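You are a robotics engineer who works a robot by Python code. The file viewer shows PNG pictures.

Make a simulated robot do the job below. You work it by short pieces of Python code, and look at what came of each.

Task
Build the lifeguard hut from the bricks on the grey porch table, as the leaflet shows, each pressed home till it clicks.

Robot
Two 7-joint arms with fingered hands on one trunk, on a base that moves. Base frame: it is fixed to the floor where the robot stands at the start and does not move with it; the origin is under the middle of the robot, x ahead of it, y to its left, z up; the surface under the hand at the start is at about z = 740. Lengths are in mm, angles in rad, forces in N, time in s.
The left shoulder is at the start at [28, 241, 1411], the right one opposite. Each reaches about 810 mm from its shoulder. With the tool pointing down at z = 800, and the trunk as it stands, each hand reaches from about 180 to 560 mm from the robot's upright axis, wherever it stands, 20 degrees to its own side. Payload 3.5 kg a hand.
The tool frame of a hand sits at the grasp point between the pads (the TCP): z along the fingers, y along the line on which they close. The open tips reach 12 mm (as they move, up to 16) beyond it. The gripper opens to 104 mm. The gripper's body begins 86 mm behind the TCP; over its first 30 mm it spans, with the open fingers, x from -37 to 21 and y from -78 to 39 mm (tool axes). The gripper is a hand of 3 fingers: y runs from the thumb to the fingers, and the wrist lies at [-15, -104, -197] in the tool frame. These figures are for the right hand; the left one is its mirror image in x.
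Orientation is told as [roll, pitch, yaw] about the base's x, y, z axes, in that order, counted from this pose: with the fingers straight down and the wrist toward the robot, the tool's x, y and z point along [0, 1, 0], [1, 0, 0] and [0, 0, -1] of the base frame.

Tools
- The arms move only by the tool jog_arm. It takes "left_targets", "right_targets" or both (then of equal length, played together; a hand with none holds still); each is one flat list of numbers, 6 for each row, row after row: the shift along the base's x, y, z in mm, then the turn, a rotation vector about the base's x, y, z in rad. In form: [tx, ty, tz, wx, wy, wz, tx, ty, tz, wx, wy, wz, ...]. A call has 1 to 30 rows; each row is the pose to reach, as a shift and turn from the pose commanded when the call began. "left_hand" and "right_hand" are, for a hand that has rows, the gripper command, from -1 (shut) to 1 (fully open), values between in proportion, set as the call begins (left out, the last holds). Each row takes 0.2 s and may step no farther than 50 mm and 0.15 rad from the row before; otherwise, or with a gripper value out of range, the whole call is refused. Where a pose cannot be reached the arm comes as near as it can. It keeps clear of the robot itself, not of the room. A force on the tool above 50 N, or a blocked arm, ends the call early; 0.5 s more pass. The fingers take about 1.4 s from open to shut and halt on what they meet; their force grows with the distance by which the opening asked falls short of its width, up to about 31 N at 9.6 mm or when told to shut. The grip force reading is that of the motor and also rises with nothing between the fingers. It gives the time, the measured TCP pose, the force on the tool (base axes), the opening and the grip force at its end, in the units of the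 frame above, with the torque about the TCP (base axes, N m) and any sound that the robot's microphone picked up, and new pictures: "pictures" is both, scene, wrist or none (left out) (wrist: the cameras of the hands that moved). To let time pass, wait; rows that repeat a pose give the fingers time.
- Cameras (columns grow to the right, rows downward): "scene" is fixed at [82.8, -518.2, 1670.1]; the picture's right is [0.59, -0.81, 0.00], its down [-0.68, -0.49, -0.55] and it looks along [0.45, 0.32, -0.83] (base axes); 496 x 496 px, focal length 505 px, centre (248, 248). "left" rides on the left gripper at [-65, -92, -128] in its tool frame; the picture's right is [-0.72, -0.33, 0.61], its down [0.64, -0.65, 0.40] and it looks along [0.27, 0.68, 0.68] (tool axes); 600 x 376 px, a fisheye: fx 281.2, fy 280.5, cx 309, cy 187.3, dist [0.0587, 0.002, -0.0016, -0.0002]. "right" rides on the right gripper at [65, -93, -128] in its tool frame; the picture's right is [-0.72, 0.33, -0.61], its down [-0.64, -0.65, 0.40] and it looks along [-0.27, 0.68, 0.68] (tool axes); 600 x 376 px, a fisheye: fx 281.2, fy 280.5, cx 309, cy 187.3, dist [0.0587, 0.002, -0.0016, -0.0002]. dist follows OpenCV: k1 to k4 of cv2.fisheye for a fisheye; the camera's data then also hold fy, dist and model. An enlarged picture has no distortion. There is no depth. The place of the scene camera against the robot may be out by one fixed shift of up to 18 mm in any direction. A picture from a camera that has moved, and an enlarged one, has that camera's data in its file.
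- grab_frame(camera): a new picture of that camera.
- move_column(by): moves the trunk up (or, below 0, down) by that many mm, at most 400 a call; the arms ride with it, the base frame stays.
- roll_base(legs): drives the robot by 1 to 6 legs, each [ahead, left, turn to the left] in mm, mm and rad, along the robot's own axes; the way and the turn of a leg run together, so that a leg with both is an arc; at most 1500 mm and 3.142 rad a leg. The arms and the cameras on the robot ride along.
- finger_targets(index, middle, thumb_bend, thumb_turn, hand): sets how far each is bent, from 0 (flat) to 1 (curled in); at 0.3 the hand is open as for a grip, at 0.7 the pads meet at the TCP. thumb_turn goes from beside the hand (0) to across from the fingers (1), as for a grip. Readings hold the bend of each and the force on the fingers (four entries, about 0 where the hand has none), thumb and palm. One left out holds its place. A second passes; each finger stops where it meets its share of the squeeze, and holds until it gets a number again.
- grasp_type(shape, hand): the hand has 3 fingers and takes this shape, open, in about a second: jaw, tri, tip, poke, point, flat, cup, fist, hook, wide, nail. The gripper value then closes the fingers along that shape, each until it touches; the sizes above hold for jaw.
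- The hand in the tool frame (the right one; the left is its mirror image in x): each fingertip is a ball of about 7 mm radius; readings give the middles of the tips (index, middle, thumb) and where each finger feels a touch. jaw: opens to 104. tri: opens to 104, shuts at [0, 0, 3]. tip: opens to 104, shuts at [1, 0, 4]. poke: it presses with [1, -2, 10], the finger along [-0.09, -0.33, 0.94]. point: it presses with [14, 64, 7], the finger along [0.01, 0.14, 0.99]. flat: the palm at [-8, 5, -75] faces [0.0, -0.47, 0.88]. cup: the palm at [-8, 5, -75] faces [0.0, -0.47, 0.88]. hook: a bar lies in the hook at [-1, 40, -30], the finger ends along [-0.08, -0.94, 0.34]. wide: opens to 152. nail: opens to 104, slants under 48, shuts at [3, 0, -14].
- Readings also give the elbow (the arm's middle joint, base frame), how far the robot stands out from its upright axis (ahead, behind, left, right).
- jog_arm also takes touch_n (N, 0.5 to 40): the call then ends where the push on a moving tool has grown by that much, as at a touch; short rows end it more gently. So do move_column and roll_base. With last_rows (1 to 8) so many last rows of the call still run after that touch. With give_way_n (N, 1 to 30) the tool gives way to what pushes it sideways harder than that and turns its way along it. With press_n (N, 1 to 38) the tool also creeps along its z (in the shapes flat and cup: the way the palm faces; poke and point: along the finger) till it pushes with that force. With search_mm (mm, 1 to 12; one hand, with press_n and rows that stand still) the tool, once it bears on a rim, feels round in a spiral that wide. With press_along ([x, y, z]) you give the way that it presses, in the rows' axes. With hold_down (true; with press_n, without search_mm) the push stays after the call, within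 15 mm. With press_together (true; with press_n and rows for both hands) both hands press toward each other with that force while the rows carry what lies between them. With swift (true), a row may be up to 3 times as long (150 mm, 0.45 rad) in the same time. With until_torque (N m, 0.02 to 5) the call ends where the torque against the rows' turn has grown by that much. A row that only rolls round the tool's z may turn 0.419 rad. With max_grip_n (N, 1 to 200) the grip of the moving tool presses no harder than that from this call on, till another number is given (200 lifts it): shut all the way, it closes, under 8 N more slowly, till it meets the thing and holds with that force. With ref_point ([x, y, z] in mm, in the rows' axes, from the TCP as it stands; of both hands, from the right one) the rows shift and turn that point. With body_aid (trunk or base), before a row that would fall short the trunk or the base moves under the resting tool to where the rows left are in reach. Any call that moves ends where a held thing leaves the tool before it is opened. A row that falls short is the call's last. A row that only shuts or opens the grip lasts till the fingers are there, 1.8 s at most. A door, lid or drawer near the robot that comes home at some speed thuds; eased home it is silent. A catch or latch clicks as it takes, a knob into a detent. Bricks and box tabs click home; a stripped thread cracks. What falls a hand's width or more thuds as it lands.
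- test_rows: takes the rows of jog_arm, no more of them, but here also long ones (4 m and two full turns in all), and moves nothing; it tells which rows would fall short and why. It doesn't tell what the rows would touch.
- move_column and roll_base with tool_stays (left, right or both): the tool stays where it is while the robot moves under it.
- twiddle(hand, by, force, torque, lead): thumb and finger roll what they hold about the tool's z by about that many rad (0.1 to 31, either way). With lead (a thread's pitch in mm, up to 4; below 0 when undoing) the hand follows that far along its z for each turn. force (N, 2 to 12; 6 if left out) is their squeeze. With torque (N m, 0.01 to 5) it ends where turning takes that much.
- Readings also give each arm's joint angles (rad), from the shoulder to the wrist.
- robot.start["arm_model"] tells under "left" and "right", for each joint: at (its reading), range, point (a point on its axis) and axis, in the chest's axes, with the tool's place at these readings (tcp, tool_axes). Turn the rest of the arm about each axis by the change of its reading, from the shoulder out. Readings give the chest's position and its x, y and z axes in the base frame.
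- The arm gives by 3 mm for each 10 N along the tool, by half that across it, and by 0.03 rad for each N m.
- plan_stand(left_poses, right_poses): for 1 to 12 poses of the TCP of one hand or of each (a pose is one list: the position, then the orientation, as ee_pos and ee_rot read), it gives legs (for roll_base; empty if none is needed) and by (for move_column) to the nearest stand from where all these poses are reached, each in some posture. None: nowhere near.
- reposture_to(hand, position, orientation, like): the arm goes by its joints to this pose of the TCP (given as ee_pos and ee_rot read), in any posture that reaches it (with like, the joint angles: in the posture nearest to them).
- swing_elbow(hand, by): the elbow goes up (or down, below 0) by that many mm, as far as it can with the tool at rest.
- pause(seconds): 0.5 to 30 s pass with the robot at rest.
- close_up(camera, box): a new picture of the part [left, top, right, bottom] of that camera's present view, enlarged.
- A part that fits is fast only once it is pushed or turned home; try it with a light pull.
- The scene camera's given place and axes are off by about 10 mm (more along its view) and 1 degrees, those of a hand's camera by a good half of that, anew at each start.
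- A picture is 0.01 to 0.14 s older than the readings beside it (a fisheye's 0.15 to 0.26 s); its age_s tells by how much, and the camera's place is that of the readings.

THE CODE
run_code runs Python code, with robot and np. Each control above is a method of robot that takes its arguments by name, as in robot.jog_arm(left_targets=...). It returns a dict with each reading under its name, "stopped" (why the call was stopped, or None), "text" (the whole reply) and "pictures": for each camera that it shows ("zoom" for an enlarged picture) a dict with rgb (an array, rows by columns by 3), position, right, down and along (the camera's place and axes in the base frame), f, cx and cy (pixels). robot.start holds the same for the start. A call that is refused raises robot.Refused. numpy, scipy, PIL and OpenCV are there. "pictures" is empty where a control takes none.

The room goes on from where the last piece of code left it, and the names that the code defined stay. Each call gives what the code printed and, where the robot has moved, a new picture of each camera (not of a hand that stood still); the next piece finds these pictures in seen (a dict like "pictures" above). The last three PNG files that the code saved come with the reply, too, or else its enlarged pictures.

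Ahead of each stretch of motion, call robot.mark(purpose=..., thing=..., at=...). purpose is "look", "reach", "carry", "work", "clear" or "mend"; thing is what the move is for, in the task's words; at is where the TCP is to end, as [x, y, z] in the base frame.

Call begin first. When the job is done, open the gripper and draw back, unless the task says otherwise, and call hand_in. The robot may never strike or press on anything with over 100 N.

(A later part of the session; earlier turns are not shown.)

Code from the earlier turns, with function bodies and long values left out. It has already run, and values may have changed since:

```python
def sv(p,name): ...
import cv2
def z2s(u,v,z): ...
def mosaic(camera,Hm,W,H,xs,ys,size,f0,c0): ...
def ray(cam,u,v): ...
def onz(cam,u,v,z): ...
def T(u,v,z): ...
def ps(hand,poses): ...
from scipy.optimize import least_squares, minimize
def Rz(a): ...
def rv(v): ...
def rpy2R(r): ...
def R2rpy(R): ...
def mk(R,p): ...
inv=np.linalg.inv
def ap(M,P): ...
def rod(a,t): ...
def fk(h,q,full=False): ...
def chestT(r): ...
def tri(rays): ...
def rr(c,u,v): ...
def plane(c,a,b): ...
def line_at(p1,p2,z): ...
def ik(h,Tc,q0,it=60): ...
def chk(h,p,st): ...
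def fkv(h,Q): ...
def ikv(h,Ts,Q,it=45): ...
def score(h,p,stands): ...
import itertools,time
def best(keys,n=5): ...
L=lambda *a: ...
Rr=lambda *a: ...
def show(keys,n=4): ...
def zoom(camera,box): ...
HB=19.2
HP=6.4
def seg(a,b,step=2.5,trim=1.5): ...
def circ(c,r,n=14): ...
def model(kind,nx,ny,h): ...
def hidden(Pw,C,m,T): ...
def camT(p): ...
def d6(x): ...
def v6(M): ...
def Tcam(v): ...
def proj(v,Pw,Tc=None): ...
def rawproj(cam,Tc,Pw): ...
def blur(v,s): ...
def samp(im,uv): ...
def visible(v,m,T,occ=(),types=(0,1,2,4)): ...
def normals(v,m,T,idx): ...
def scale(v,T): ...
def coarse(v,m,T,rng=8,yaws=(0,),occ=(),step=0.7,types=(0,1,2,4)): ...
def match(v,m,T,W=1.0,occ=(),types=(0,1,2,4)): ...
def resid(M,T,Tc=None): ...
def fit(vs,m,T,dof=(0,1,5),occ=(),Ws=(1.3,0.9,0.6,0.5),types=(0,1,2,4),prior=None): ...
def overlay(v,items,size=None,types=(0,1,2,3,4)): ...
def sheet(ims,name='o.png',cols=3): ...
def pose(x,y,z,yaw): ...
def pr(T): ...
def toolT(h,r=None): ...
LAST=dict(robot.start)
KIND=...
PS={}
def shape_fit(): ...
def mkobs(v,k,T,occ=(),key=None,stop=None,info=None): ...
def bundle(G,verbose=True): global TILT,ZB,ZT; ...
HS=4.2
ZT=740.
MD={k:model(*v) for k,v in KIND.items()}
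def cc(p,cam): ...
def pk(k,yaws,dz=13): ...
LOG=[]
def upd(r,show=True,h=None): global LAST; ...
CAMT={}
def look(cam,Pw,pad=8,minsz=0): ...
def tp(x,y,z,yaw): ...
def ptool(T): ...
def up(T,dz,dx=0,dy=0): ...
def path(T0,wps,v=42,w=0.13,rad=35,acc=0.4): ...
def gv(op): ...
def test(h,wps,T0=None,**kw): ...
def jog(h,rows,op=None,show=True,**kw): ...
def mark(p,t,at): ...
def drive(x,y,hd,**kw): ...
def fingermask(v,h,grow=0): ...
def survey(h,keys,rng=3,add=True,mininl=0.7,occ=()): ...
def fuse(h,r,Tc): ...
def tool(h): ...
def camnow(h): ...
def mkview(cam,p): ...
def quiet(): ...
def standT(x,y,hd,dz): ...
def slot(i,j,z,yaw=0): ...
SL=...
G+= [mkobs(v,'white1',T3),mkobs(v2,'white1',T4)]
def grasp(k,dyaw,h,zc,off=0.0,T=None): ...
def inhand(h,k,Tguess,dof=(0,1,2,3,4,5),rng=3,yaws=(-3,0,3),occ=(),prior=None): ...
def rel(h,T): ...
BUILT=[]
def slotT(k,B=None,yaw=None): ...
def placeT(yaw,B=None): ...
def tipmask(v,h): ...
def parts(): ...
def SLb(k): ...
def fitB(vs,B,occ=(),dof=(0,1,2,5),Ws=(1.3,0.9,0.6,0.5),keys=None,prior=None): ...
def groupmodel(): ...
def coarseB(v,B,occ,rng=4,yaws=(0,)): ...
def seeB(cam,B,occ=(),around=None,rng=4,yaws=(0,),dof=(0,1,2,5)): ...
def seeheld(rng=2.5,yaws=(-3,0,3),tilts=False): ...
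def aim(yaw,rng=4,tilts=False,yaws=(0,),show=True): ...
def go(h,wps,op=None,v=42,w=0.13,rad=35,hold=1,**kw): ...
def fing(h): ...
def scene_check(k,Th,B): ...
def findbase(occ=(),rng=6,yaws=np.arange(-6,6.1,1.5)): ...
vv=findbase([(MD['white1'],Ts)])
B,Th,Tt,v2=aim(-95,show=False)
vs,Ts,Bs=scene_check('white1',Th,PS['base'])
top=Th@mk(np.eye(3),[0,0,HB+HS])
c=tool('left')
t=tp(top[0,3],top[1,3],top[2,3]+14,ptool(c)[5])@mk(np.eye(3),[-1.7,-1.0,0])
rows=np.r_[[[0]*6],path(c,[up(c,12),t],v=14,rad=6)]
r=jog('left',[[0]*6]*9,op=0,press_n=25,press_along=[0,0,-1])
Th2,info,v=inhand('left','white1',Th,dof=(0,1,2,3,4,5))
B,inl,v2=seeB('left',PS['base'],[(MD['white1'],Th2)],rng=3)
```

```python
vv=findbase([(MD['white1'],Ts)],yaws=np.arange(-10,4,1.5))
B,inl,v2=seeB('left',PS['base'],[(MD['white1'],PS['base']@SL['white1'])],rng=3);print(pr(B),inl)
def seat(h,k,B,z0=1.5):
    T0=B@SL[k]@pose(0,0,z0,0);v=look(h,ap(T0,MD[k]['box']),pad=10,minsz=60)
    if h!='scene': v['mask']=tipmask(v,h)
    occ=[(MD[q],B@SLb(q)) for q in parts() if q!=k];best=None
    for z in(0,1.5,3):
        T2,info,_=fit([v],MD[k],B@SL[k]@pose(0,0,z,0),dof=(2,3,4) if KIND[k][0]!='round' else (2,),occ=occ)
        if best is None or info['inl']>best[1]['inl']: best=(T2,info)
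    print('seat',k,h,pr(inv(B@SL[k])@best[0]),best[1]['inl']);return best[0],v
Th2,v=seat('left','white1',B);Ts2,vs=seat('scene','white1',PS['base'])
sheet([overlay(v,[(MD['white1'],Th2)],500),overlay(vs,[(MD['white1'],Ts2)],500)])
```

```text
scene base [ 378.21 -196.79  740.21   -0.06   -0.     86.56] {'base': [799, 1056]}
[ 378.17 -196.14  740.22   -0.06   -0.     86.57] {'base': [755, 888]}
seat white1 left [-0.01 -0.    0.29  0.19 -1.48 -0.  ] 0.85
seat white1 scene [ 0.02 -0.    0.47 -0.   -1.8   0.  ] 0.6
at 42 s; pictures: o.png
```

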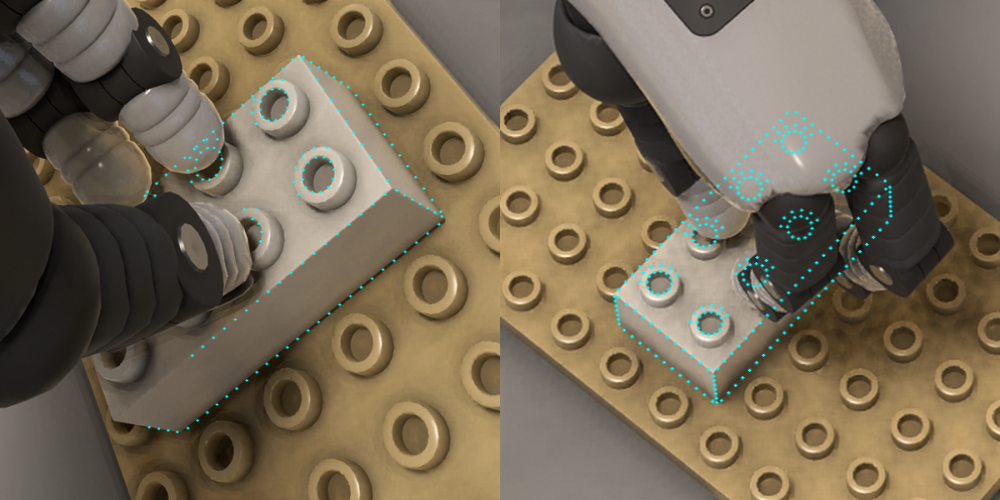

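```python
print([k for k in LOG[-1].keys()]); print([l for r in LOG for l in r['text'].split('\n') if 'sound' in l or 'click' in l or 'heard' in l])
r=jog('left',[[0]*6]*5,press_n=34,press_along=[0,0,-1]);fing('left');print([l for l in r['text'].split('\n') if not l.startswith(('left_','right_'))])
B,inl,v2=seeB('left',PS['base'],[(MD['white1'],PS['base']@SL['white1'])],rng=3);print(pr(B),inl)
Th2,v=seat('left','white1',B);Ts2,vs=seat('scene','white1',PS['base']);quiet()
```

```text
['stopped', 'text', 'clock', 'left_ee_pos', 'left_ee_rot', 'left_wrist_force', 'left_mean force', 'left_ft_torque', 'left_opening', 'left_finger_force', 'left_shape', 'left_bend', 'left_finger forces', 'left_fingertips', 'left_touch', 'left_joint angles', 'left_elbow', 'right_ee_pos', 'right_ee_rot', 'right_wrist_force', 'right_mean force', 'right_ft_torque', 'right_opening', 'right_finger_force', 'right_shape', 'right_bend', 'right_finger forces', 'right_fingertips', 'right_joint angles', 'right_elbow', "left joints allow a turn about the tool's z of", 'trunk travel left (down, up)', 'robot x, y, heading', 'stands out', 'chest position', 'chest axes']
[]
t43.6 stop=None | l [376.2, -202.8, 778.9] rpy [0.2, -0.6, -96.7] F [-3.0, 6.6, 34.9] open 6.4 grip 12.4 [("left joints allow a turn about the tool's z of", [0.349, -1.047]), ('heard', 'click')]
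   tips [[-6.3, 5.0, 2.7], [10.9, 7.8, 2.8], [0.9, -14.7, 3.5]] [23.6, 1.7, 0.0, 0.1, 36.9, 0.0] [[-4.4, 6.0, 9.7], [11.6, 5.0, 9.6], [0.9, -17.0, 11.0]]
['clock: 43.6', "left joints allow a turn about the tool's z of: [0.349, -1.047]", 'trunk travel left (down, up): [-316.0, 438.0]', 'robot x, y, heading: [2.6, 0.3, 0.003]', 'stands out: [454.0, 240.0, 305.0, 497.0]', 'chest position: [39.2, 1.4, 1220.7]', 'chest axes: [[0.9935, -0.0001, -0.1134], [0.0, 1.0, -0.0014], [0.1134, 0.0014, 0.9935]]', 'heard: click']
[ 378.16 -196.21  739.95   -0.06   -0.     86.44] {'base': [754, 884]}
seat white1 left [-0.   -0.   -0.18  0.09  0.02 -0.  ] 0.85
seat white1 scene [ 0.    0.   -0.57  0.4  -0.08  0.  ] 0.56
at 44 s; pictures: scene, o.png
```

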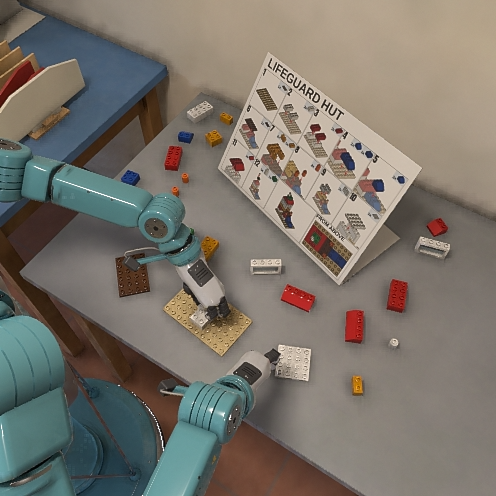

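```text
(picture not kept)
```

```python
BUILT.append('white1');HELD=None
by=np.degrees(np.arctan2(PS['base'][1,0],PS['base'][0,0]))-90
def sp(k,yaw,dz=19): T=PS['base']@SL[k];return (T[0,3],T[1,3],T[2,3]+dz,yaw+by)
opts={'white2':pk('white2',[-13],19),'red1':pk('red1',[29,-61],19),'red2':pk('red2',[-71],19),'blue22':pk('blue22',[-80,10],19),'bs1':pk('bslope1',[-136],19),'bs2':pk('bslope2',[-69],19),'brown':pk('brown',[-41.5],10),'y24':pk('yel24',[4,-86],19),'y12a':pk('yel12a',[-10],19),'y12b':pk('yel12b',[-57.5],19),'p_w2':[sp('white2',0,40)],'p_r':[sp('red2',-90,40)],'p_b':[sp('blue22',0,40)],'p_bs1':[sp('bslope1',0,40)],'p_br':[sp('brown',0,30)],'p_y':[sp('yel12b',0,30)]}
stands=[s for s in itertools.product([0,30],[-80,-50,-20,10,40],[-75,-65,-55,-45],[-130,-160,-190,-220])]
S2={k:np.array([score('left',p,stands) for p in v]) for k,v in opts.items()}
show(['white2','red1','p_w2','p_r'],2);print();show(['white2','red1','p_w2','p_r','blue22','bs1','bs2','p_b','p_bs1'],3);print();show(['red2','p_r'],2)
print(ps('left',[opts['white2'][0],opts['p_w2'][0]])['text'])
quiet()
```

```text
(30, 40, -55, -130) 0.35 {'white2': [0.37], 'red1': [0.79, 1.18], 'red2': [-1.0], 'blue22': [0.98, 0.54], 'bs1': [1.01], 'bs2': [0.47], 'brown': [0.41], 'y24': [0.54, 0.82], 'y12a': [-1.0], 'y12b': [-1.0], 'p_w2': [0.35], 'p_r': [0.82], 'p_b': [0.38], 'p_bs1': [0.41], 'p_br': [0.3], 'p_y': [0.27]}
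(30, 40, -65, -130) 0.33 {'white2': [0.48], 'red1': [0.75, 1.08], 'red2': [-1.0], 'blue22': [1.0, 0.43], 'bs1': [0.98], 'bs2': [0.49], 'brown': [0.39], 'y24': [0.54, 0.72], 'y12a': [0.36], 'y12b': [-1.0], 'p_w2': [0.33], 'p_r': [0.67], 'p_b': [0.38], 'p_bs1': [0.4], 'p_br': [0.29], 'p_y': [0.27]}

(30, 40, -55, -130) 0.35 {'white2': [0.37], 'red1': [0.79, 1.18], 'red2': [-1.0], 'blue22': [0.98, 0.54], 'bs1': [1.01], 'bs2': [0.47], 'brown': [0.41], 'y24': [0.54, 0.82], 'y12a': [-1.0], 'y12b': [-1.0], 'p_w2': [0.35], 'p_r': [0.82], 'p_b': [0.38], 'p_bs1': [0.41], 'p_br': [0.3], 'p_y': [0.27]}
(30, 40, -65, -130) 0.33 {'white2': [0.48], 'red1': [0.75, 1.08], 'red2': [-1.0], 'blue22': [1.0, 0.43], 'bs1': [0.98], 'bs2': [0.49], 'brown': [0.39], 'y24': [0.54, 0.72], 'y12a': [0.36], 'y12b': [-1.0], 'p_w2': [0.33], 'p_r': [0.67], 'p_b': [0.38], 'p_bs1': [0.4], 'p_br': [0.29], 'p_y': [0.27]}
(30, 40, -45, -160) 0.31 {'white2': [0.52], 'red1': [0.68, 1.09], 'red2': [-1.0], 'blue22': [0.87, 0.49], 'bs1': [0.96], 'bs2': [0.63], 'brown': [0.34], 'y24': [0.47, 0.82], 'y12a': [-1.0], 'y12b': [-1.0], 'p_w2': [0.31], 'p_r': [0.86], 'p_b': [0.34], 'p_bs1': [0.36], 'p_br': [0.25], 'p_y': [0.22]}

(30, -80, -75, -130) 0.31 {'white2': [-1.0], 'red1': [0.55, 0.67], 'red2': [0.56], 'blue22': [0.57, 0.26], 'bs1': [0.84], 'bs2': [-1.0], 'brown': [0.5], 'y24': [0.39, 0.42], 'y12a': [-1.0], 'y12b': [0.96], 'p_w2': [0.39], 'p_r': [0.31], 'p_b': [0.27], 'p_bs1': [0.24], 'p_br': [0.26], 'p_y': [0.24]}
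(30, -80, -65, -160) 0.27 {'white2': [-1.0], 'red1': [0.63, 0.91], 'red2': [0.37], 'blue22': [0.81, 0.35], 'bs1': [0.97], 'bs2': [-1.0], 'brown': [0.32], 'y24': [0.34, 0.56], 'y12a': [-1.0], 'y12b': [0.81], 'p_w2': [0.34], 'p_r': [0.27], 'p_b': [0.21], 'p_bs1': [0.16], 'p_br': [0.24], 'p_y': [0.22]}
legs: [[0.0, 0.0, -0.524]]
by: -200.0
at 44 s; pictures: scene, o.png
```

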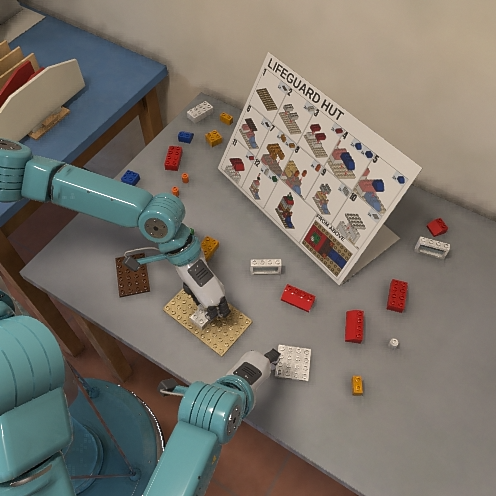

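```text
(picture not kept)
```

```python
st=[(28,0,-55,-190),(28,10,-55,-170),(3,0,0,-190),(28,-30,-60,-190),(28,0,-55,-290)]
for k,v in opts.items(): print(k,[np.round(score('left',p,st),2).tolist() for p in v])
via=tp(540,40,850,-55)
print('via',score('left',(540,40,850,-55),st+[(15,0,-25,-190)]))
def unload(h):
    F=np.array(LAST.get(h+'_mean force',LAST[h+'_wrist_force']));return np.r_[F*[.15,.15,.3],0,0,0]
def leave(h,wps,op=None,lead=0,v=42,w=0.13,rad=35,hold=0,**kw):
    """take the load off along the force, then go on along the way points"""
    u=unload(h);rows=path(tool(h),wps,v,w,rad)+u;rows=np.r_[np.tile(u,(1+lead,1)),rows,np.tile(rows[-1],(hold,1))]
    r=jog(h,rows,op,**kw);e=tool(h);print('   at',ptool(e),'miss',np.round(e[:3,3]-wps[-1][:3,3],2));return r
print(test('left',[up(tool('left'),60),via]));quiet()
```

```text
white2 [[0.79, 0.69, -1.0, 0.7, 0.93]]
red1 [[0.66, 0.69, 0.16, 0.68, 0.4], [0.92, 1.0, -1.0, 0.9, 0.67]]
red2 [[-1.0, -1.0, -1.0, -1.0, -1.0]]
blue22 [[0.85, 0.89, 0.81, 0.89, 0.52], [0.38, 0.44, 0.85, 0.4, 0.08]]
bs1 [[0.81, 0.87, -1.0, 0.84, 0.53]]
bs2 [[0.8, 0.71, -1.0, 0.65, 0.76]]
brown [[0.15, 0.23, 0.65, 0.15, -1.0]]
y24 [[0.43, 0.46, 0.21, 0.32, 0.1], [0.53, 0.62, 0.31, 0.48, 0.22]]
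y12a [[0.75, 0.61, -1.0, 0.74, 1.07]]
y12b [[0.16, -1.0, -1.0, 0.59, 0.51]]
p_w2 [[0.25, 0.27, -1.0, 0.26, -1.0]]
p_r [[0.48, 0.58, -1.0, 0.33, 0.21]]
p_b [[0.31, 0.34, 0.13, 0.24, -1.0]]
p_bs1 [[0.29, 0.36, 0.23, 0.17, -1.0]]
p_br [[-1.0, 0.25, -1.0, -1.0, -1.0]]
p_y [[-1.0, -1.0, -1.0, -1.0, -1.0]]
via [ 0.22  0.27  0.83  0.25 -1.    0.54]
every row is in reach
left fingertips at the last pose, as now bent (base frame): [[539.0, 36.0, 831.0], [555.0, 43.0, 831.0], [533.0, 56.0, 831.0]]
at 44 s; pictures: scene, o.png
```

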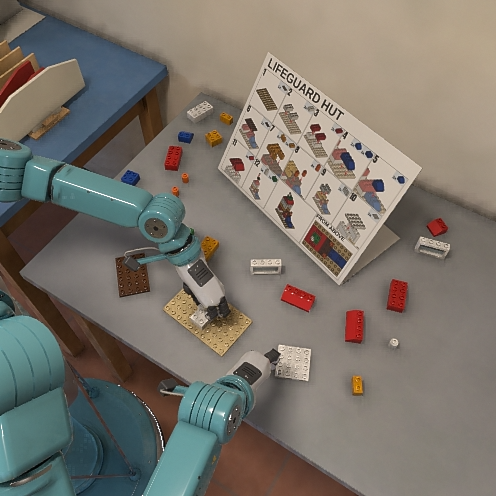

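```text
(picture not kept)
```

```python
via=tp(560,70,835,-50)
mark('reach','white 2x4 brick',via)
c=tool('left');leave('left',[up(c,65),via],op=84,lead=0,rad=40) if False else None
u=unload('left');jog('left',[u*0.6,u+[0,0,4,0,0,0],u+[0,0,14,0,0,0]]) if False else None
rows=np.r_[[u*0.7],path(c,[up(c,65),via],rad=40)+u]
jog('left',rows)
drive(25,10,-52,tool_stays='left')
print(LAST['left_joint angles'],LAST['left_elbow'],LAST['chest position'])
_=survey('left',['bslope1','or1','or2','red1','green','yel24','blue22','brown'],rng=6,add=False)
vv=findbase(rng=3,yaws=(-1.5,0,1.5));quiet()
```

```text
t46.5 stop=None | l [561.3, 77.3, 829.0] rpy [0.2, 0.5, -49.9] F [0.3, 0.1, 0.0] open 5.0 grip 12.0 [("left joints allow a turn about the tool's z of", [0.873, -2.269])]
t52.8 stop=stopped in leg 1: the held thing left the tool; the commanded pose is now the measured one | l [559.6, 80.0, 829.7] rpy [0.1, 0.5, -49.3] F [-0.3, 1.1, -0.2] open 0.1 grip 11.9 | r [39.6, -455.5, 802.6] rpy [0.1, 0.1, -36.2] F [0.0, -0.1, 0.4] open 103.8 grip 0.0 
[16.7, 10.2, -0.635] [444.0, 240.0, 603.0, 499.0]
[0.623, 1.485, -1.161, 2.042, 0.634, -0.506, 0.817] [411.6, 388.6, 1179.8] [49.2, -15.8, 1223.1]
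  left bslope1 [-3.73 -2.32 10.22 -2.93] 0.47 DROP;  left or1 [-0.87 -2.02  0.    0.  ] 0.21 DROP;  left or2 [-6.58  3.9   0.    0.  ] 0.48 DROP;  left red1 [-0.87  1.34 -0.31 -0.07] 0.97 ;  left green [-0.93  1.62  0.3  -0.04] 0.98 ;  left yel24 [-0.83  1.32  0.07  0.02] 0.99 ;  left blue22 [-0.83  1.33 -0.37  0.12] 0.64 DROP;  left brown [-0.71  1.43  0.27  0.03] 0.87 ;
scene base [ 379.37 -194.43  740.22   -0.06   -0.     87.03] {'base': [2, 1062]}
at 56 s; pictures: scene, right, left, o.png
```

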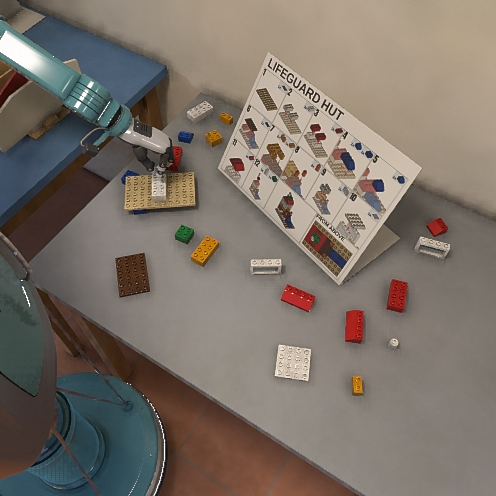

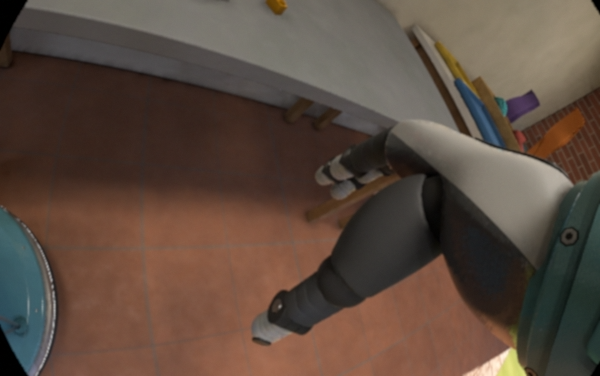

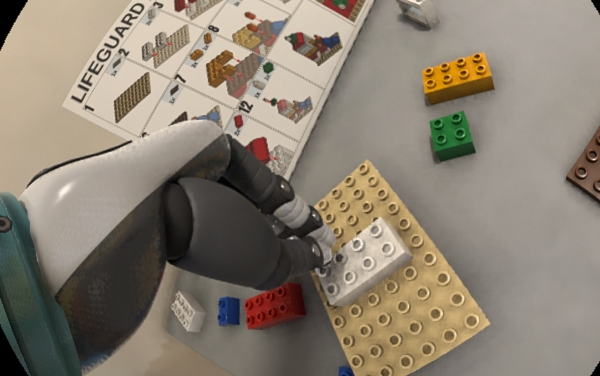

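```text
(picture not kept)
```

```python
print([l for l in LAST['text'].split('\n') if not l.startswith(('right_',))])
a=zoom('scene',[110,135,210,235]);b=zoom('left',[290,140,510,376])
sheet([cv2.resize(a['rgb'],(750,750),interpolation=cv2.INTER_CUBIC),cv2.resize(b['rgb'],(750,750))])
```

```text
['clock: 52.8', 'left_ee_pos: [559.6, 80.0, 829.7]', 'left_ee_rot: [0.002, 0.008, -0.861]', 'left_wrist_force: [-0.3, 1.1, -0.2]', 'left_ft_torque: [0.02, 0.01, -0.03]', 'left_opening: 0.1', 'left_finger_force: 11.9', 'left_shape: jaw', 'left_bend: [0.7, 0.71, 0.7, 1.0]', 'left_finger forces: [0.1, 0.0, 0.0, 0.0, 0.1, 0.0]', 'left_fingertips: [[-6.5, 2.8, 3.8], [9.3, 2.0, 3.0], [1.3, -4.0, 1.9]]', 'left_joint angles: [0.623, 1.485, -1.161, 2.042, 0.634, -0.506, 0.817]', 'left_elbow: [411.6, 388.6, 1179.8]', 'trunk travel left (down, up): [-315.0, 439.0]', 'robot x, y, heading: [16.7, 10.2, -0.635]', 'stands out: [444.0, 240.0, 603.0, 499.0]', 'chest position: [49.2, -15.8, 1223.1]', 'chest axes: [[0.8008, -0.5877, -0.1157], [0.5916, 0.8062, 0.0], [0.0933, -0.0685, 0.9933]]', 'stopped in leg 1: the held thing left the tool; the commanded pose is now the measured one']
at 58 s; pictures: o.png
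```

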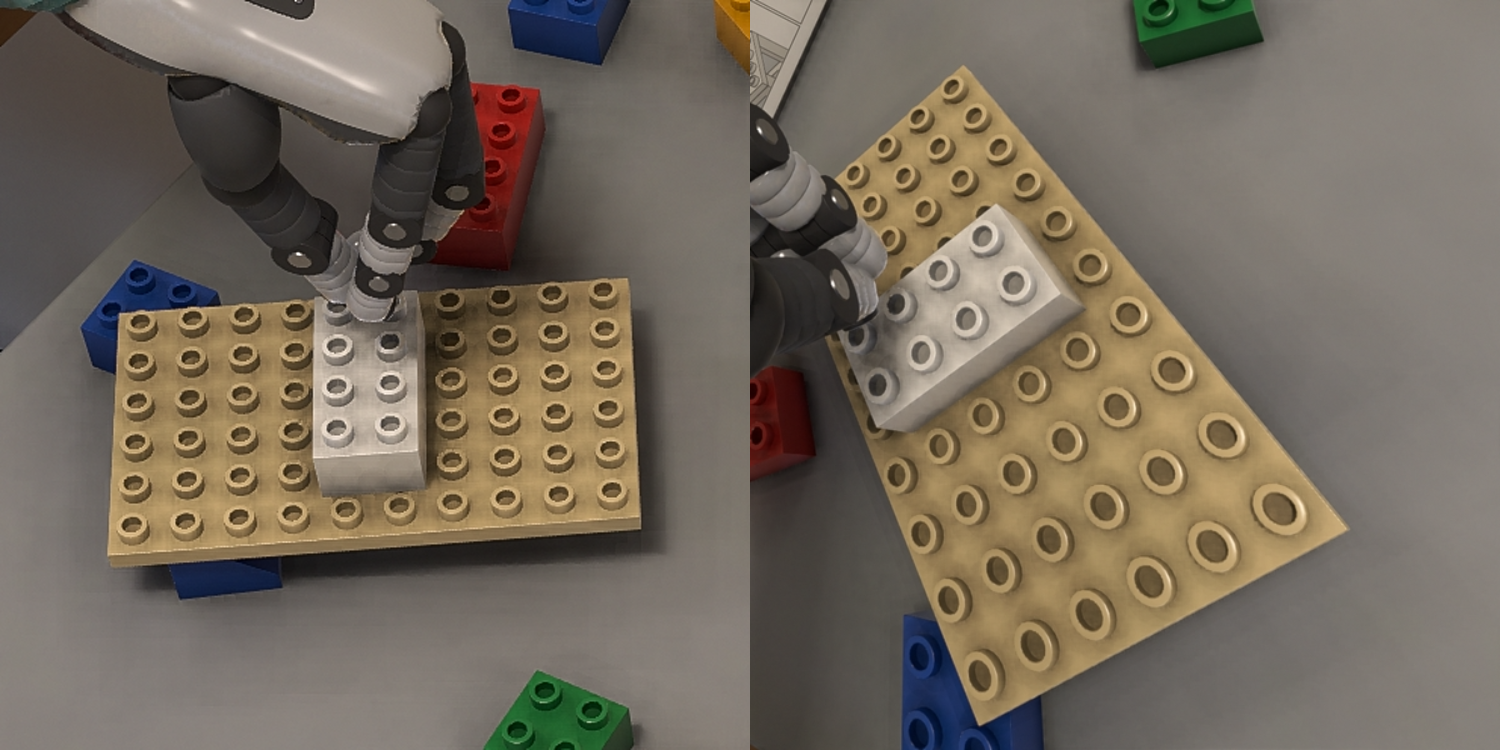

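```python
CAMT.clear()
obj=np.array([[79.75,-47.75,HP],[-79.75,-47.75,HP],[-79.75,47.75,HP],[79.75,47.75,HP]])
img=np.array([[119,313],[627,279],[641,519],[108,555]])*496/750.
va=mkview('scene',a)
def F_(x): return (proj(va,ap(pose(560,80,760,130)@d6(x),obj))-img).ravel()
s=least_squares(F_,np.zeros(6));Bx=pose(560,80,760,130)@d6(s.x);print(pr(Bx),s.cost)
vl=look('left',ap(Bx,MD['base']['box']),pad=6);vl['mask']=tipmask(vl,'left')
Bx,inl=fitB([va],Bx,dof=range(6),Ws=(2,1.3,0.9,0.6,0.5));print(pr(Bx),inl)
s,B1=coarseB(vl,Bx,(),6,(-2,0,2));Bl,inl=fitB([vl],B1,dof=range(6),Ws=(2,1.3,0.9,0.6,0.5));print(pr(Bl),inl)
for k in('bslope1','or1','or2','blue22','red1'): print(k,ap(inv(Bl),ap(PS[k],[0,0,HB+HS])))
sheet([overlay(va,[(MD[q],Bx@SLb(q)) for q in parts()],500),overlay(vl,[(MD[q],Bl@SLb(q)) for q in parts()],500)])
```

```text
[555.54  79.96 762.61  -0.28  -0.55 131.37] 0.43366053125886045
[554.89  79.47 764.15  -0.14   0.08 131.13] {'base': [953, 1022], 'white1': [203, 235]}
[554.07  80.84 763.88   0.05   0.07 131.13] {'base': [836, 945], 'white1': [217, 225]}
bslope1 [47.32 27.58 -0.16]
or1 [-59.37 -47.1   -0.11]
or2 [-35.34  -7.94  -0.15]
blue22 [ 71.1  -57.85  -0.01]
red1 [ -32.47 -114.74    0.01]
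at 60 s; pictures: o.png
```

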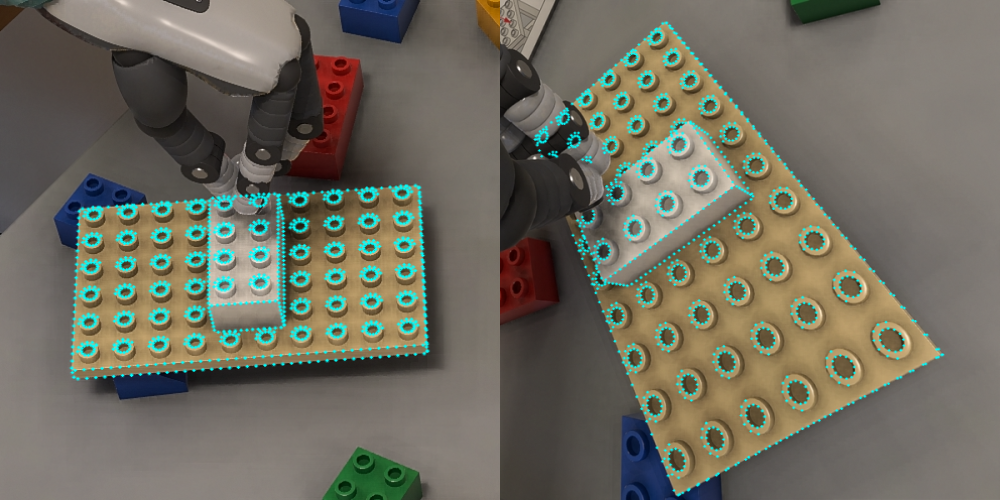

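```python
Bm=Bl.copy()
g=grasp('white1',180,'left',19.5,2.0,T=Bm@SL['white1']);print(ptool(g))
mark('mend','base plate',g)
c=tool('left');rows=np.r_[path(c,[up(g,36)],v=6),];rows=np.r_[rows,np.tile(rows[-1],(max(0,3-len(rows)),1))]
rows=np.r_[rows,path(up(g,36),[g],v=18)+rows[-1]];rows=np.r_[rows,rows[-1:]]
jog('left',rows,op=50,max_grip_n=12)
B,inl,v2=seeB('left',Bm,rng=3,dof=range(6));print(pr(B),inl,rel('left',B@SL['white1']))
sheet([overlay(v2,[(MD[q],B@SLb(q)) for q in parts()],500)])
```

```text
[552.56  79.56 789.78  -0.05  -0.07 -48.87]
t62.3 stop=None | l [552.3, 79.7, 791.2] rpy [0.0, -0.1, -48.8] F [0.2, 0.4, -0.1] open 48.2 grip 0.1 [("left joints allow a turn about the tool's z of", [0.0, -2.443])]
[553.88  81.3  764.55  -0.11   0.11 131.18] {'base': [671, 811], 'white1': [170, 183]} [   0.53    2.55  -20.48   -0.17    0.06 -179.97]
at 62 s; pictures: scene, left, o.png
```

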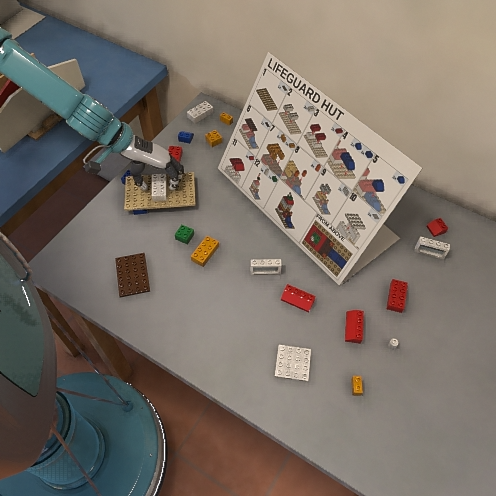

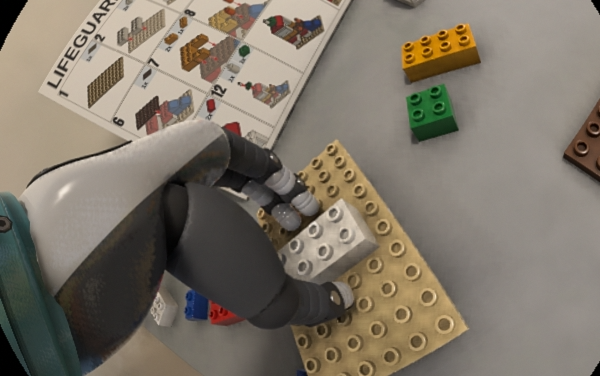

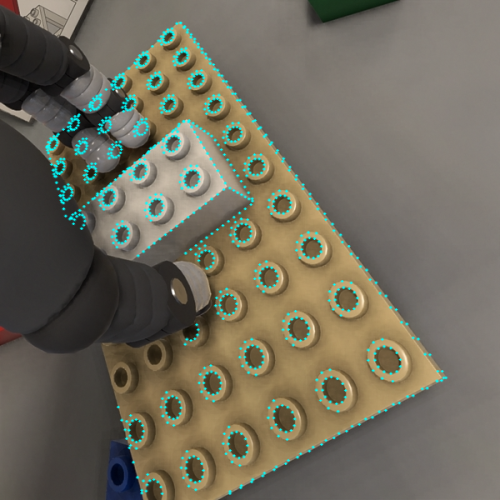

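```python
jog('left',[[0,0,-2,0,0,0]]*5,op=0,max_grip_n=12);fing('left')
c=tool('left');mark('mend','base plate',up(c,45))
go('left',[up(c,45)],v=20);fing('left')
B,inl,v2=seeB('left',up(B,45),rng=4,yaws=(-3,0,3),dof=range(6));print(pr(B),inl,rel('left',B))
a=zoom('scene',[110,135,210,235])
sheet([overlay(v2,[(MD[q],B@SLb(q)) for q in parts()],500),a['rgb']])
```

```text
t63.8 stop=None | l [552.0, 80.2, 787.5] rpy [0.0, -0.1, -48.8] F [-0.7, 0.6, -0.8] open 26.4 grip 11.5 [("left joints allow a turn about the tool's z of", [0.0, -2.443])]
   tips [[-6.0, 16.8, 3.9], [11.5, 18.3, 4.3], [0.3, -24.6, 3.1]] [6.2, 1.9, 0.1, 0.1, 8.1, 0.0] [[-6.9, 12.3, 3.6], [11.0, 11.9, 3.7], [0.0, -19.8, 3.0]]
t65.4 stop=None | l [554.2, 79.2, 832.3] rpy [0.0, -0.1, -48.8] F [-0.3, 0.4, -0.4] open 25.2 grip 11.9 [("left joints allow a turn about the tool's z of", [0.0, -2.443])]
   at [553.07  79.36 833.6   -0.03  -0.07 -48.83] miss [ 1.27 -0.83 -0.5   0.05 -0.04  0.  ]
   tips [[-6.0, 16.8, 3.9], [11.5, 18.3, 4.3], [-0.2, -23.9, 2.9]] [9.0, 3.2, 0.0, 0.0, 12.3, 0.1] [[-6.0, 13.0, 3.4], [11.1, 12.4, 4.1], [-0.2, -19.6, 3.3]]
[553.31  83.25 809.09  -1.26   0.1  130.45] {'base': [683, 844], 'white1': [139, 151]} [ -2.8    2.75 -24.5   -1.29   0.03 179.28]
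at 65 s; pictures: scene, left, o.png
```

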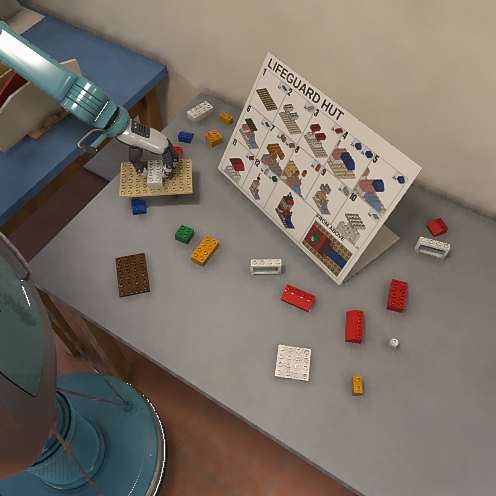

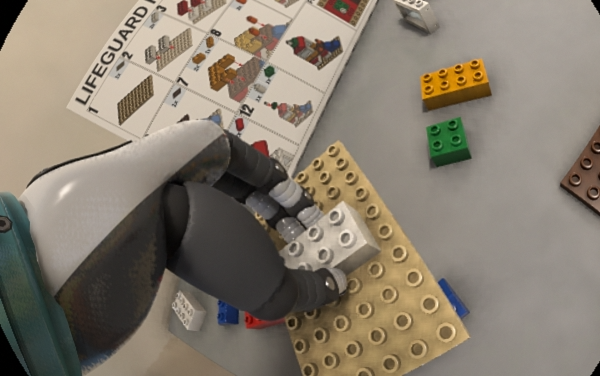

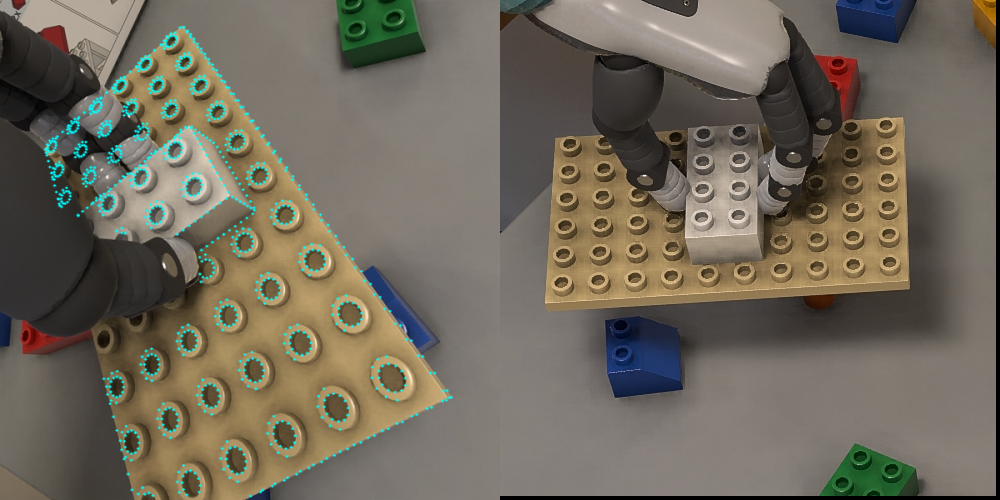

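```python
X=inv(tool('left'))@B
Bt=pose(400,-212,ZT,79);t=Bt@inv(X);print(ptool(t))
wps=[up(t,66),up(t,6)];print(test('left',wps).split('\n')[0])
mark('mend','base plate',t)
go('left',wps,v=35,rad=40,hold=0)
jog('left',[[0,0,-z,0,0,0] for z in(3,6,9,12)],touch_n=2.5)
vv=look('scene',ap(Bt,MD['base']['box']),pad=10);PS['base']=pose(400,-212,ZT,79);vv=findbase(rng=6,yaws=np.arange(-4,4.1,2));quiet()
```

```text
[ 397.33 -214.38  764.74   -1.29    0.04 -100.28]
every row is in reach
t68.5 stop=None | l [396.4, -214.8, 769.1] rpy [-1.3, 0.3, -100.6] F [-0.5, -0.3, -1.4] open 25.3 grip 12.5 [("left joints allow a turn about the tool's z of", [1.92, -2.443])]
   at [ 396.24 -214.78  769.25   -1.34    0.24 -100.52] miss [-1.09 -0.4  -1.5   0.2   0.01 -0.24]
t69.7 stop=stopped in row 3 (left hand): the force on the tool changed by as much as was asked; the commanded pose now lies on the row's line, as far along as the tool got | l [397.7, -216.1, 764.7] rpy [-1.3, 0.3, -100.4] F [-0.6, -1.0, 1.2] open 25.2 grip 12.1 [("left joints allow a turn about the tool's z of", [1.745, -2.443])]
scene base [ 400.19 -213.88  740.19    0.      0.     78.51] {'base': [757, 1058], 'white1': [133, 239]}
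at 70 s; pictures: scene, left, o.png
```

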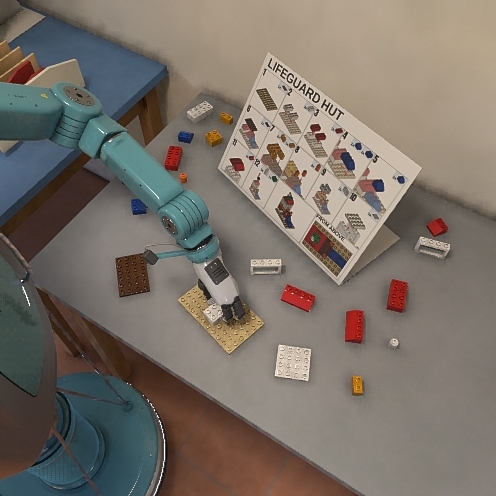

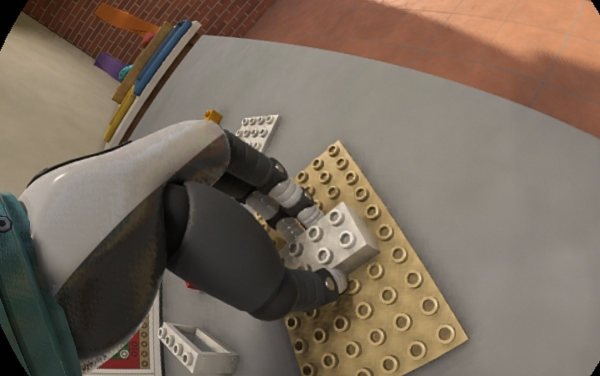

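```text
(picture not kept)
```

```python
def release(h,wps,op,lead=3,v=42,w=0.13,rad=35,hold=0):
    """take the load off, open, and only then go on"""
    u=unload(h)*0.8;rows=path(tool(h),wps,v,w,rad)+u;rows=np.r_[np.tile(u,(lead,1)),rows,np.tile(rows[-1],(hold,1))]
    r=jog(h,rows,op);e=tool(h);print('   at',ptool(e),'miss',np.round(e[:3,3]-wps[-1][:3,3],2));return r
c=tool('left');via=tp(600,90,835,-40)
mark('clear','base plate',via)
release('left',[up(c,65),via],84,lead=2,rad=40)
vv=findbase(rng=3,yaws=(-1.5,0,1.5))
mark('reach','white 2x4 brick',via)
drive(25,10,-52,tool_stays='left')
print(LAST['left_joint angles'],LAST['left_elbow'])
ims=survey('left',['red1','or1','or2','bslope2','yel22','white2','yel12a'],rng=5,add=False)
_=survey('scene',['bslope1','blue22','or1','or2','red1','white2'],rng=3,add=False)
sheet(ims,cols=4)
```

```text
t74.2 stop=None | l [600.2, 93.5, 837.0] rpy [0.1, -0.2, -40.0] F [0.6, 0.3, -0.2] open 85.3 grip 0.1 [("left joints allow a turn about the tool's z of", [0.175, -2.443])]
   at [599.73  93.28 837.32  -0.05  -0.28 -40.12] miss [-0.27  3.28  2.32]
scene base [ 400.2  -213.78  740.19    0.      0.     78.46] {'base': [991, 1058], 'white1': [224, 239]}
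t77.0 stop=None | l [599.9, 93.6, 835.8] rpy [0.0, -0.2, -39.9] F [-1.6, 0.0, -0.2] open 85.3 grip 0.1 | r [-77.9, -445.9, 802.5] rpy [0.0, 0.1, -51.6] F [-0.3, -0.2, 0.5] open 103.8 grip 0.1 
[23.1, 8.2, -0.902] [370.0, 240.0, 594.0, 499.0]
[0.667, 1.85, -1.543, 2.096, -0.166, -0.377, 1.904] [467.9, 314.0, 1267.0]
  left red1 [-1.17  1.54 -0.99 -0.27] 0.38 DROP;  left or1 [-3.89  2.75 -0.01  0.  ] 0.43 DROP;  left or2 [-4.67  4.05  0.    0.  ] 0.98 ;numpy/_core/fromnumeric.py:3860: RuntimeWarning: Mean of empty slice.
  return _methods._mean(a, axis=axis, dtype=dtype,
numpy/_core/_methods.py:144: RuntimeWarning: invalid value encountered in scalar divide
  ret = ret.dtype.type(ret / rcount)
  left bslope2 [-0.75 -3.07  0.    0.  ] 0.0 DROP;  left yel22 [ 3.02  1.19 -4.16 -0.12] 0.21 DROP;  left white2 [-23.37  -5.48  13.83   1.88] 0.06 DROP;  left yel12a [-2.97 -5.02  0.    0.  ] 0.0 DROP;
  scene bslope1 [-1.23  1.63 -0.78  0.51] 0.96 ;  scene blue22 [ 0.57  0.82 -1.11 -0.03] 0.96 ;  scene or1 [-2.64  3.54 -0.01  0.  ] 1.0 ;  scene or2 [-3.15  2.14  0.    0.  ] 0.97 ;  scene red1 [ 0.41  0.42 -0.59  0.  ] 0.96 ;  scene white2 [-1.95 -1.81  2.34 -0.03] 0.96 ;
at 77 s; pictures: scene, right, left, o.png
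```

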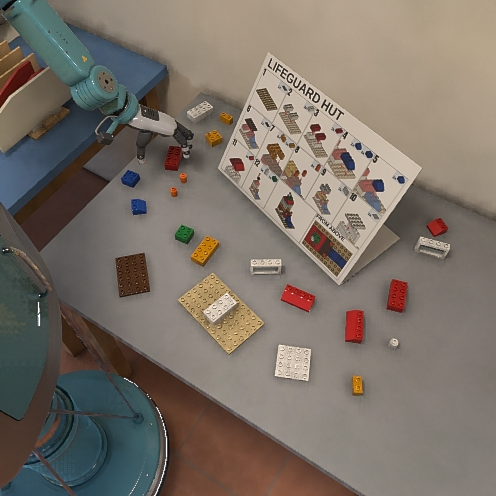

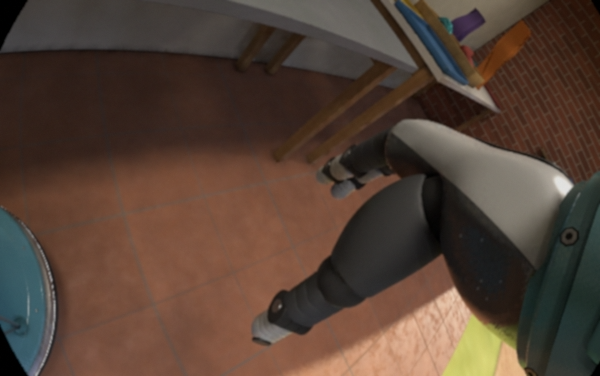

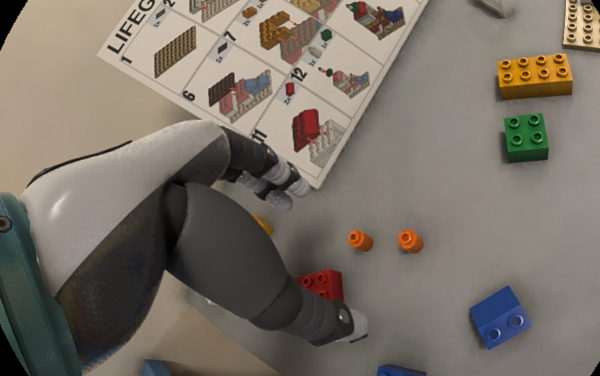

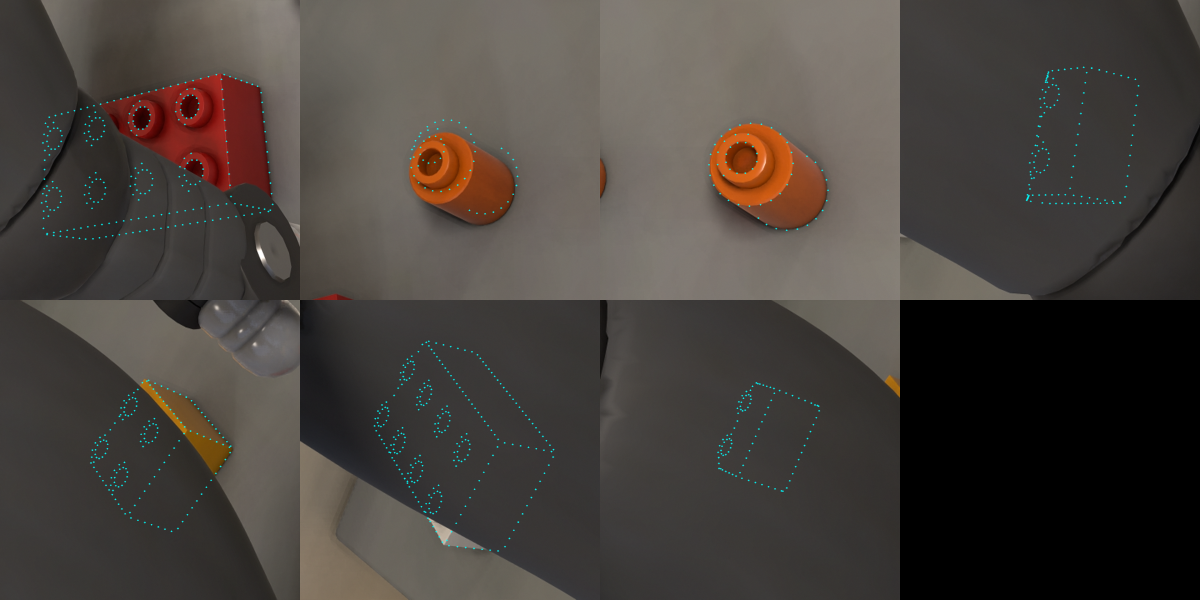

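```python
import warnings;warnings.filterwarnings('ignore')
def relocate(k,rng=5,yaws=(-6,-3,0,3,6),store=True):
    v=look('scene',ap(PS[k],MD[k]['box']),pad=6+rng/2,minsz=60);rd=KIND[k][0]=='round'
    s,T1=coarse(v,MD[k],PS[k],rng,(0,) if rd else yaws,step=0.6);T2,info,_=fit([v],MD[k],T1,dof=(0,1) if rd else (0,1,5))
    print('scene',k,(pr(T2)-pr(PS[k]))[[0,1,5]],info['inl'])
    if store and info['inl']>0.75: PS[k]=T2
    return T2,info
for k in('bslope1','or1','or2','blue22'):
    for o in G:
        if o['k']==k: o['k']=k+'_0'
    PS[k+'_0']=PS[k].copy();relocate(k)
GR={}
def hover(h,k,dyaw,zc,off,op,via=(),hz=30,**kw):
    GR.update(h=h,k=k,dyaw=dyaw,zc=zc,off=off,op=op);g=grasp(k,dyaw,h,zc,off)
    wps=list(via)+[up(g,hz+28),up(g,hz)];tx=test(h,wps+[g]).split('\n')[0];print(ptool(g),tx)
    if not tx.startswith('every'): return False
    mark('reach',NAME[k],g);go(h,wps,op=op,**kw);return True
def check_pick(rng=5,yaws=(-4,-2,0,2,4)):
    h,k=GR['h'],GR['k'];rd=KIND[k][0]=='round'
    v=look(h,ap(PS[k],MD[k]['box']),pad=14,minsz=60);v['mask']=tipmask(v,h)
    s,T1=coarse(v,MD[k],PS[k],rng,(0,) if rd else yaws,step=0.5)
    T2,info,_=fit([v],MD[k],T1,dof=(0,1,2) if rd else (0,1,2,5),prior=np.array([0,0,.3,0,0,0]),types=(0,1,2,3,4))
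    print('hand',k,(pr(T2)-pr(PS[k]))[[0,1,2,5]],info);GR['T']=T2;GR['ok']=info['inl']>0.7 and info['nvis']>25
    relocate(k,3,(0,),False);sheet([overlay(v,[(MD[k],T2)],400)])
NAME=dict(white1='white 2x4 brick',white2='white 2x4 brick',red1='red 2x4 brick',red2='red 2x4 brick',blue22='blue 2x2 brick',bslope1='blue slope',bslope2='blue slope',brown='brown 4x6 plate',yel24='yellow 2x4 brick',yel12a='yellow 1x2 brick',yel12b='yellow 1x2 brick',or1='orange round brick',or2='orange round brick',win1='white window',win2='white window',wplate='white 4x4 plate',rs1='red roof slope',rs2='red roof slope',green='green 2x2 brick',wround='white round brick')
if hover('left','white2',-90,18.5,2.5,80): check_pick();fing('left')
```

```text
scene bslope1 [-1.6   1.17  0.54] 0.98
scene or1 [-2.62  3.62  0.  ] 0.97
scene or2 [-3.17  2.18  0.  ] 0.95
scene blue22 [-0.02  0.03 -0.06] 0.94
[827.88 178.49 759.1    0.01  -0.05 -12.69] every row is in reach
t79.3 stop=None | l [826.4, 176.9, 790.8] rpy [0.1, 0.0, -12.5] F [-0.7, -0.2, 0.0] open 80.4 grip 0.1 [("left joints allow a turn about the tool's z of", [0.0, 0.0])]
   at [826.34 177.3  790.03   0.07  -0.09 -12.59] miss [-1.53 -1.19  0.93  0.05 -0.05  0.1 ]
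hand white2 [-0.61  1.9  -0.17 -0.04] {'n': 250, 'nvis': 258, 'inl': 0.95, 'med': 0.038}
scene white2 [ 0.05  0.01 -0.03] 0.91
   tips [[-6.2, 47.0, 4.0], [11.1, 47.5, 4.5], [-0.1, -47.8, 4.0]] [0.0, 0.0, 0.0, 0.0, 0.1, 0.0] [[-5.3, 13.1, 4.3], [11.6, 13.5, 3.6], [-0.3, -18.6, 3.3]]
at 79 s; pictures: scene, left, o.png
```

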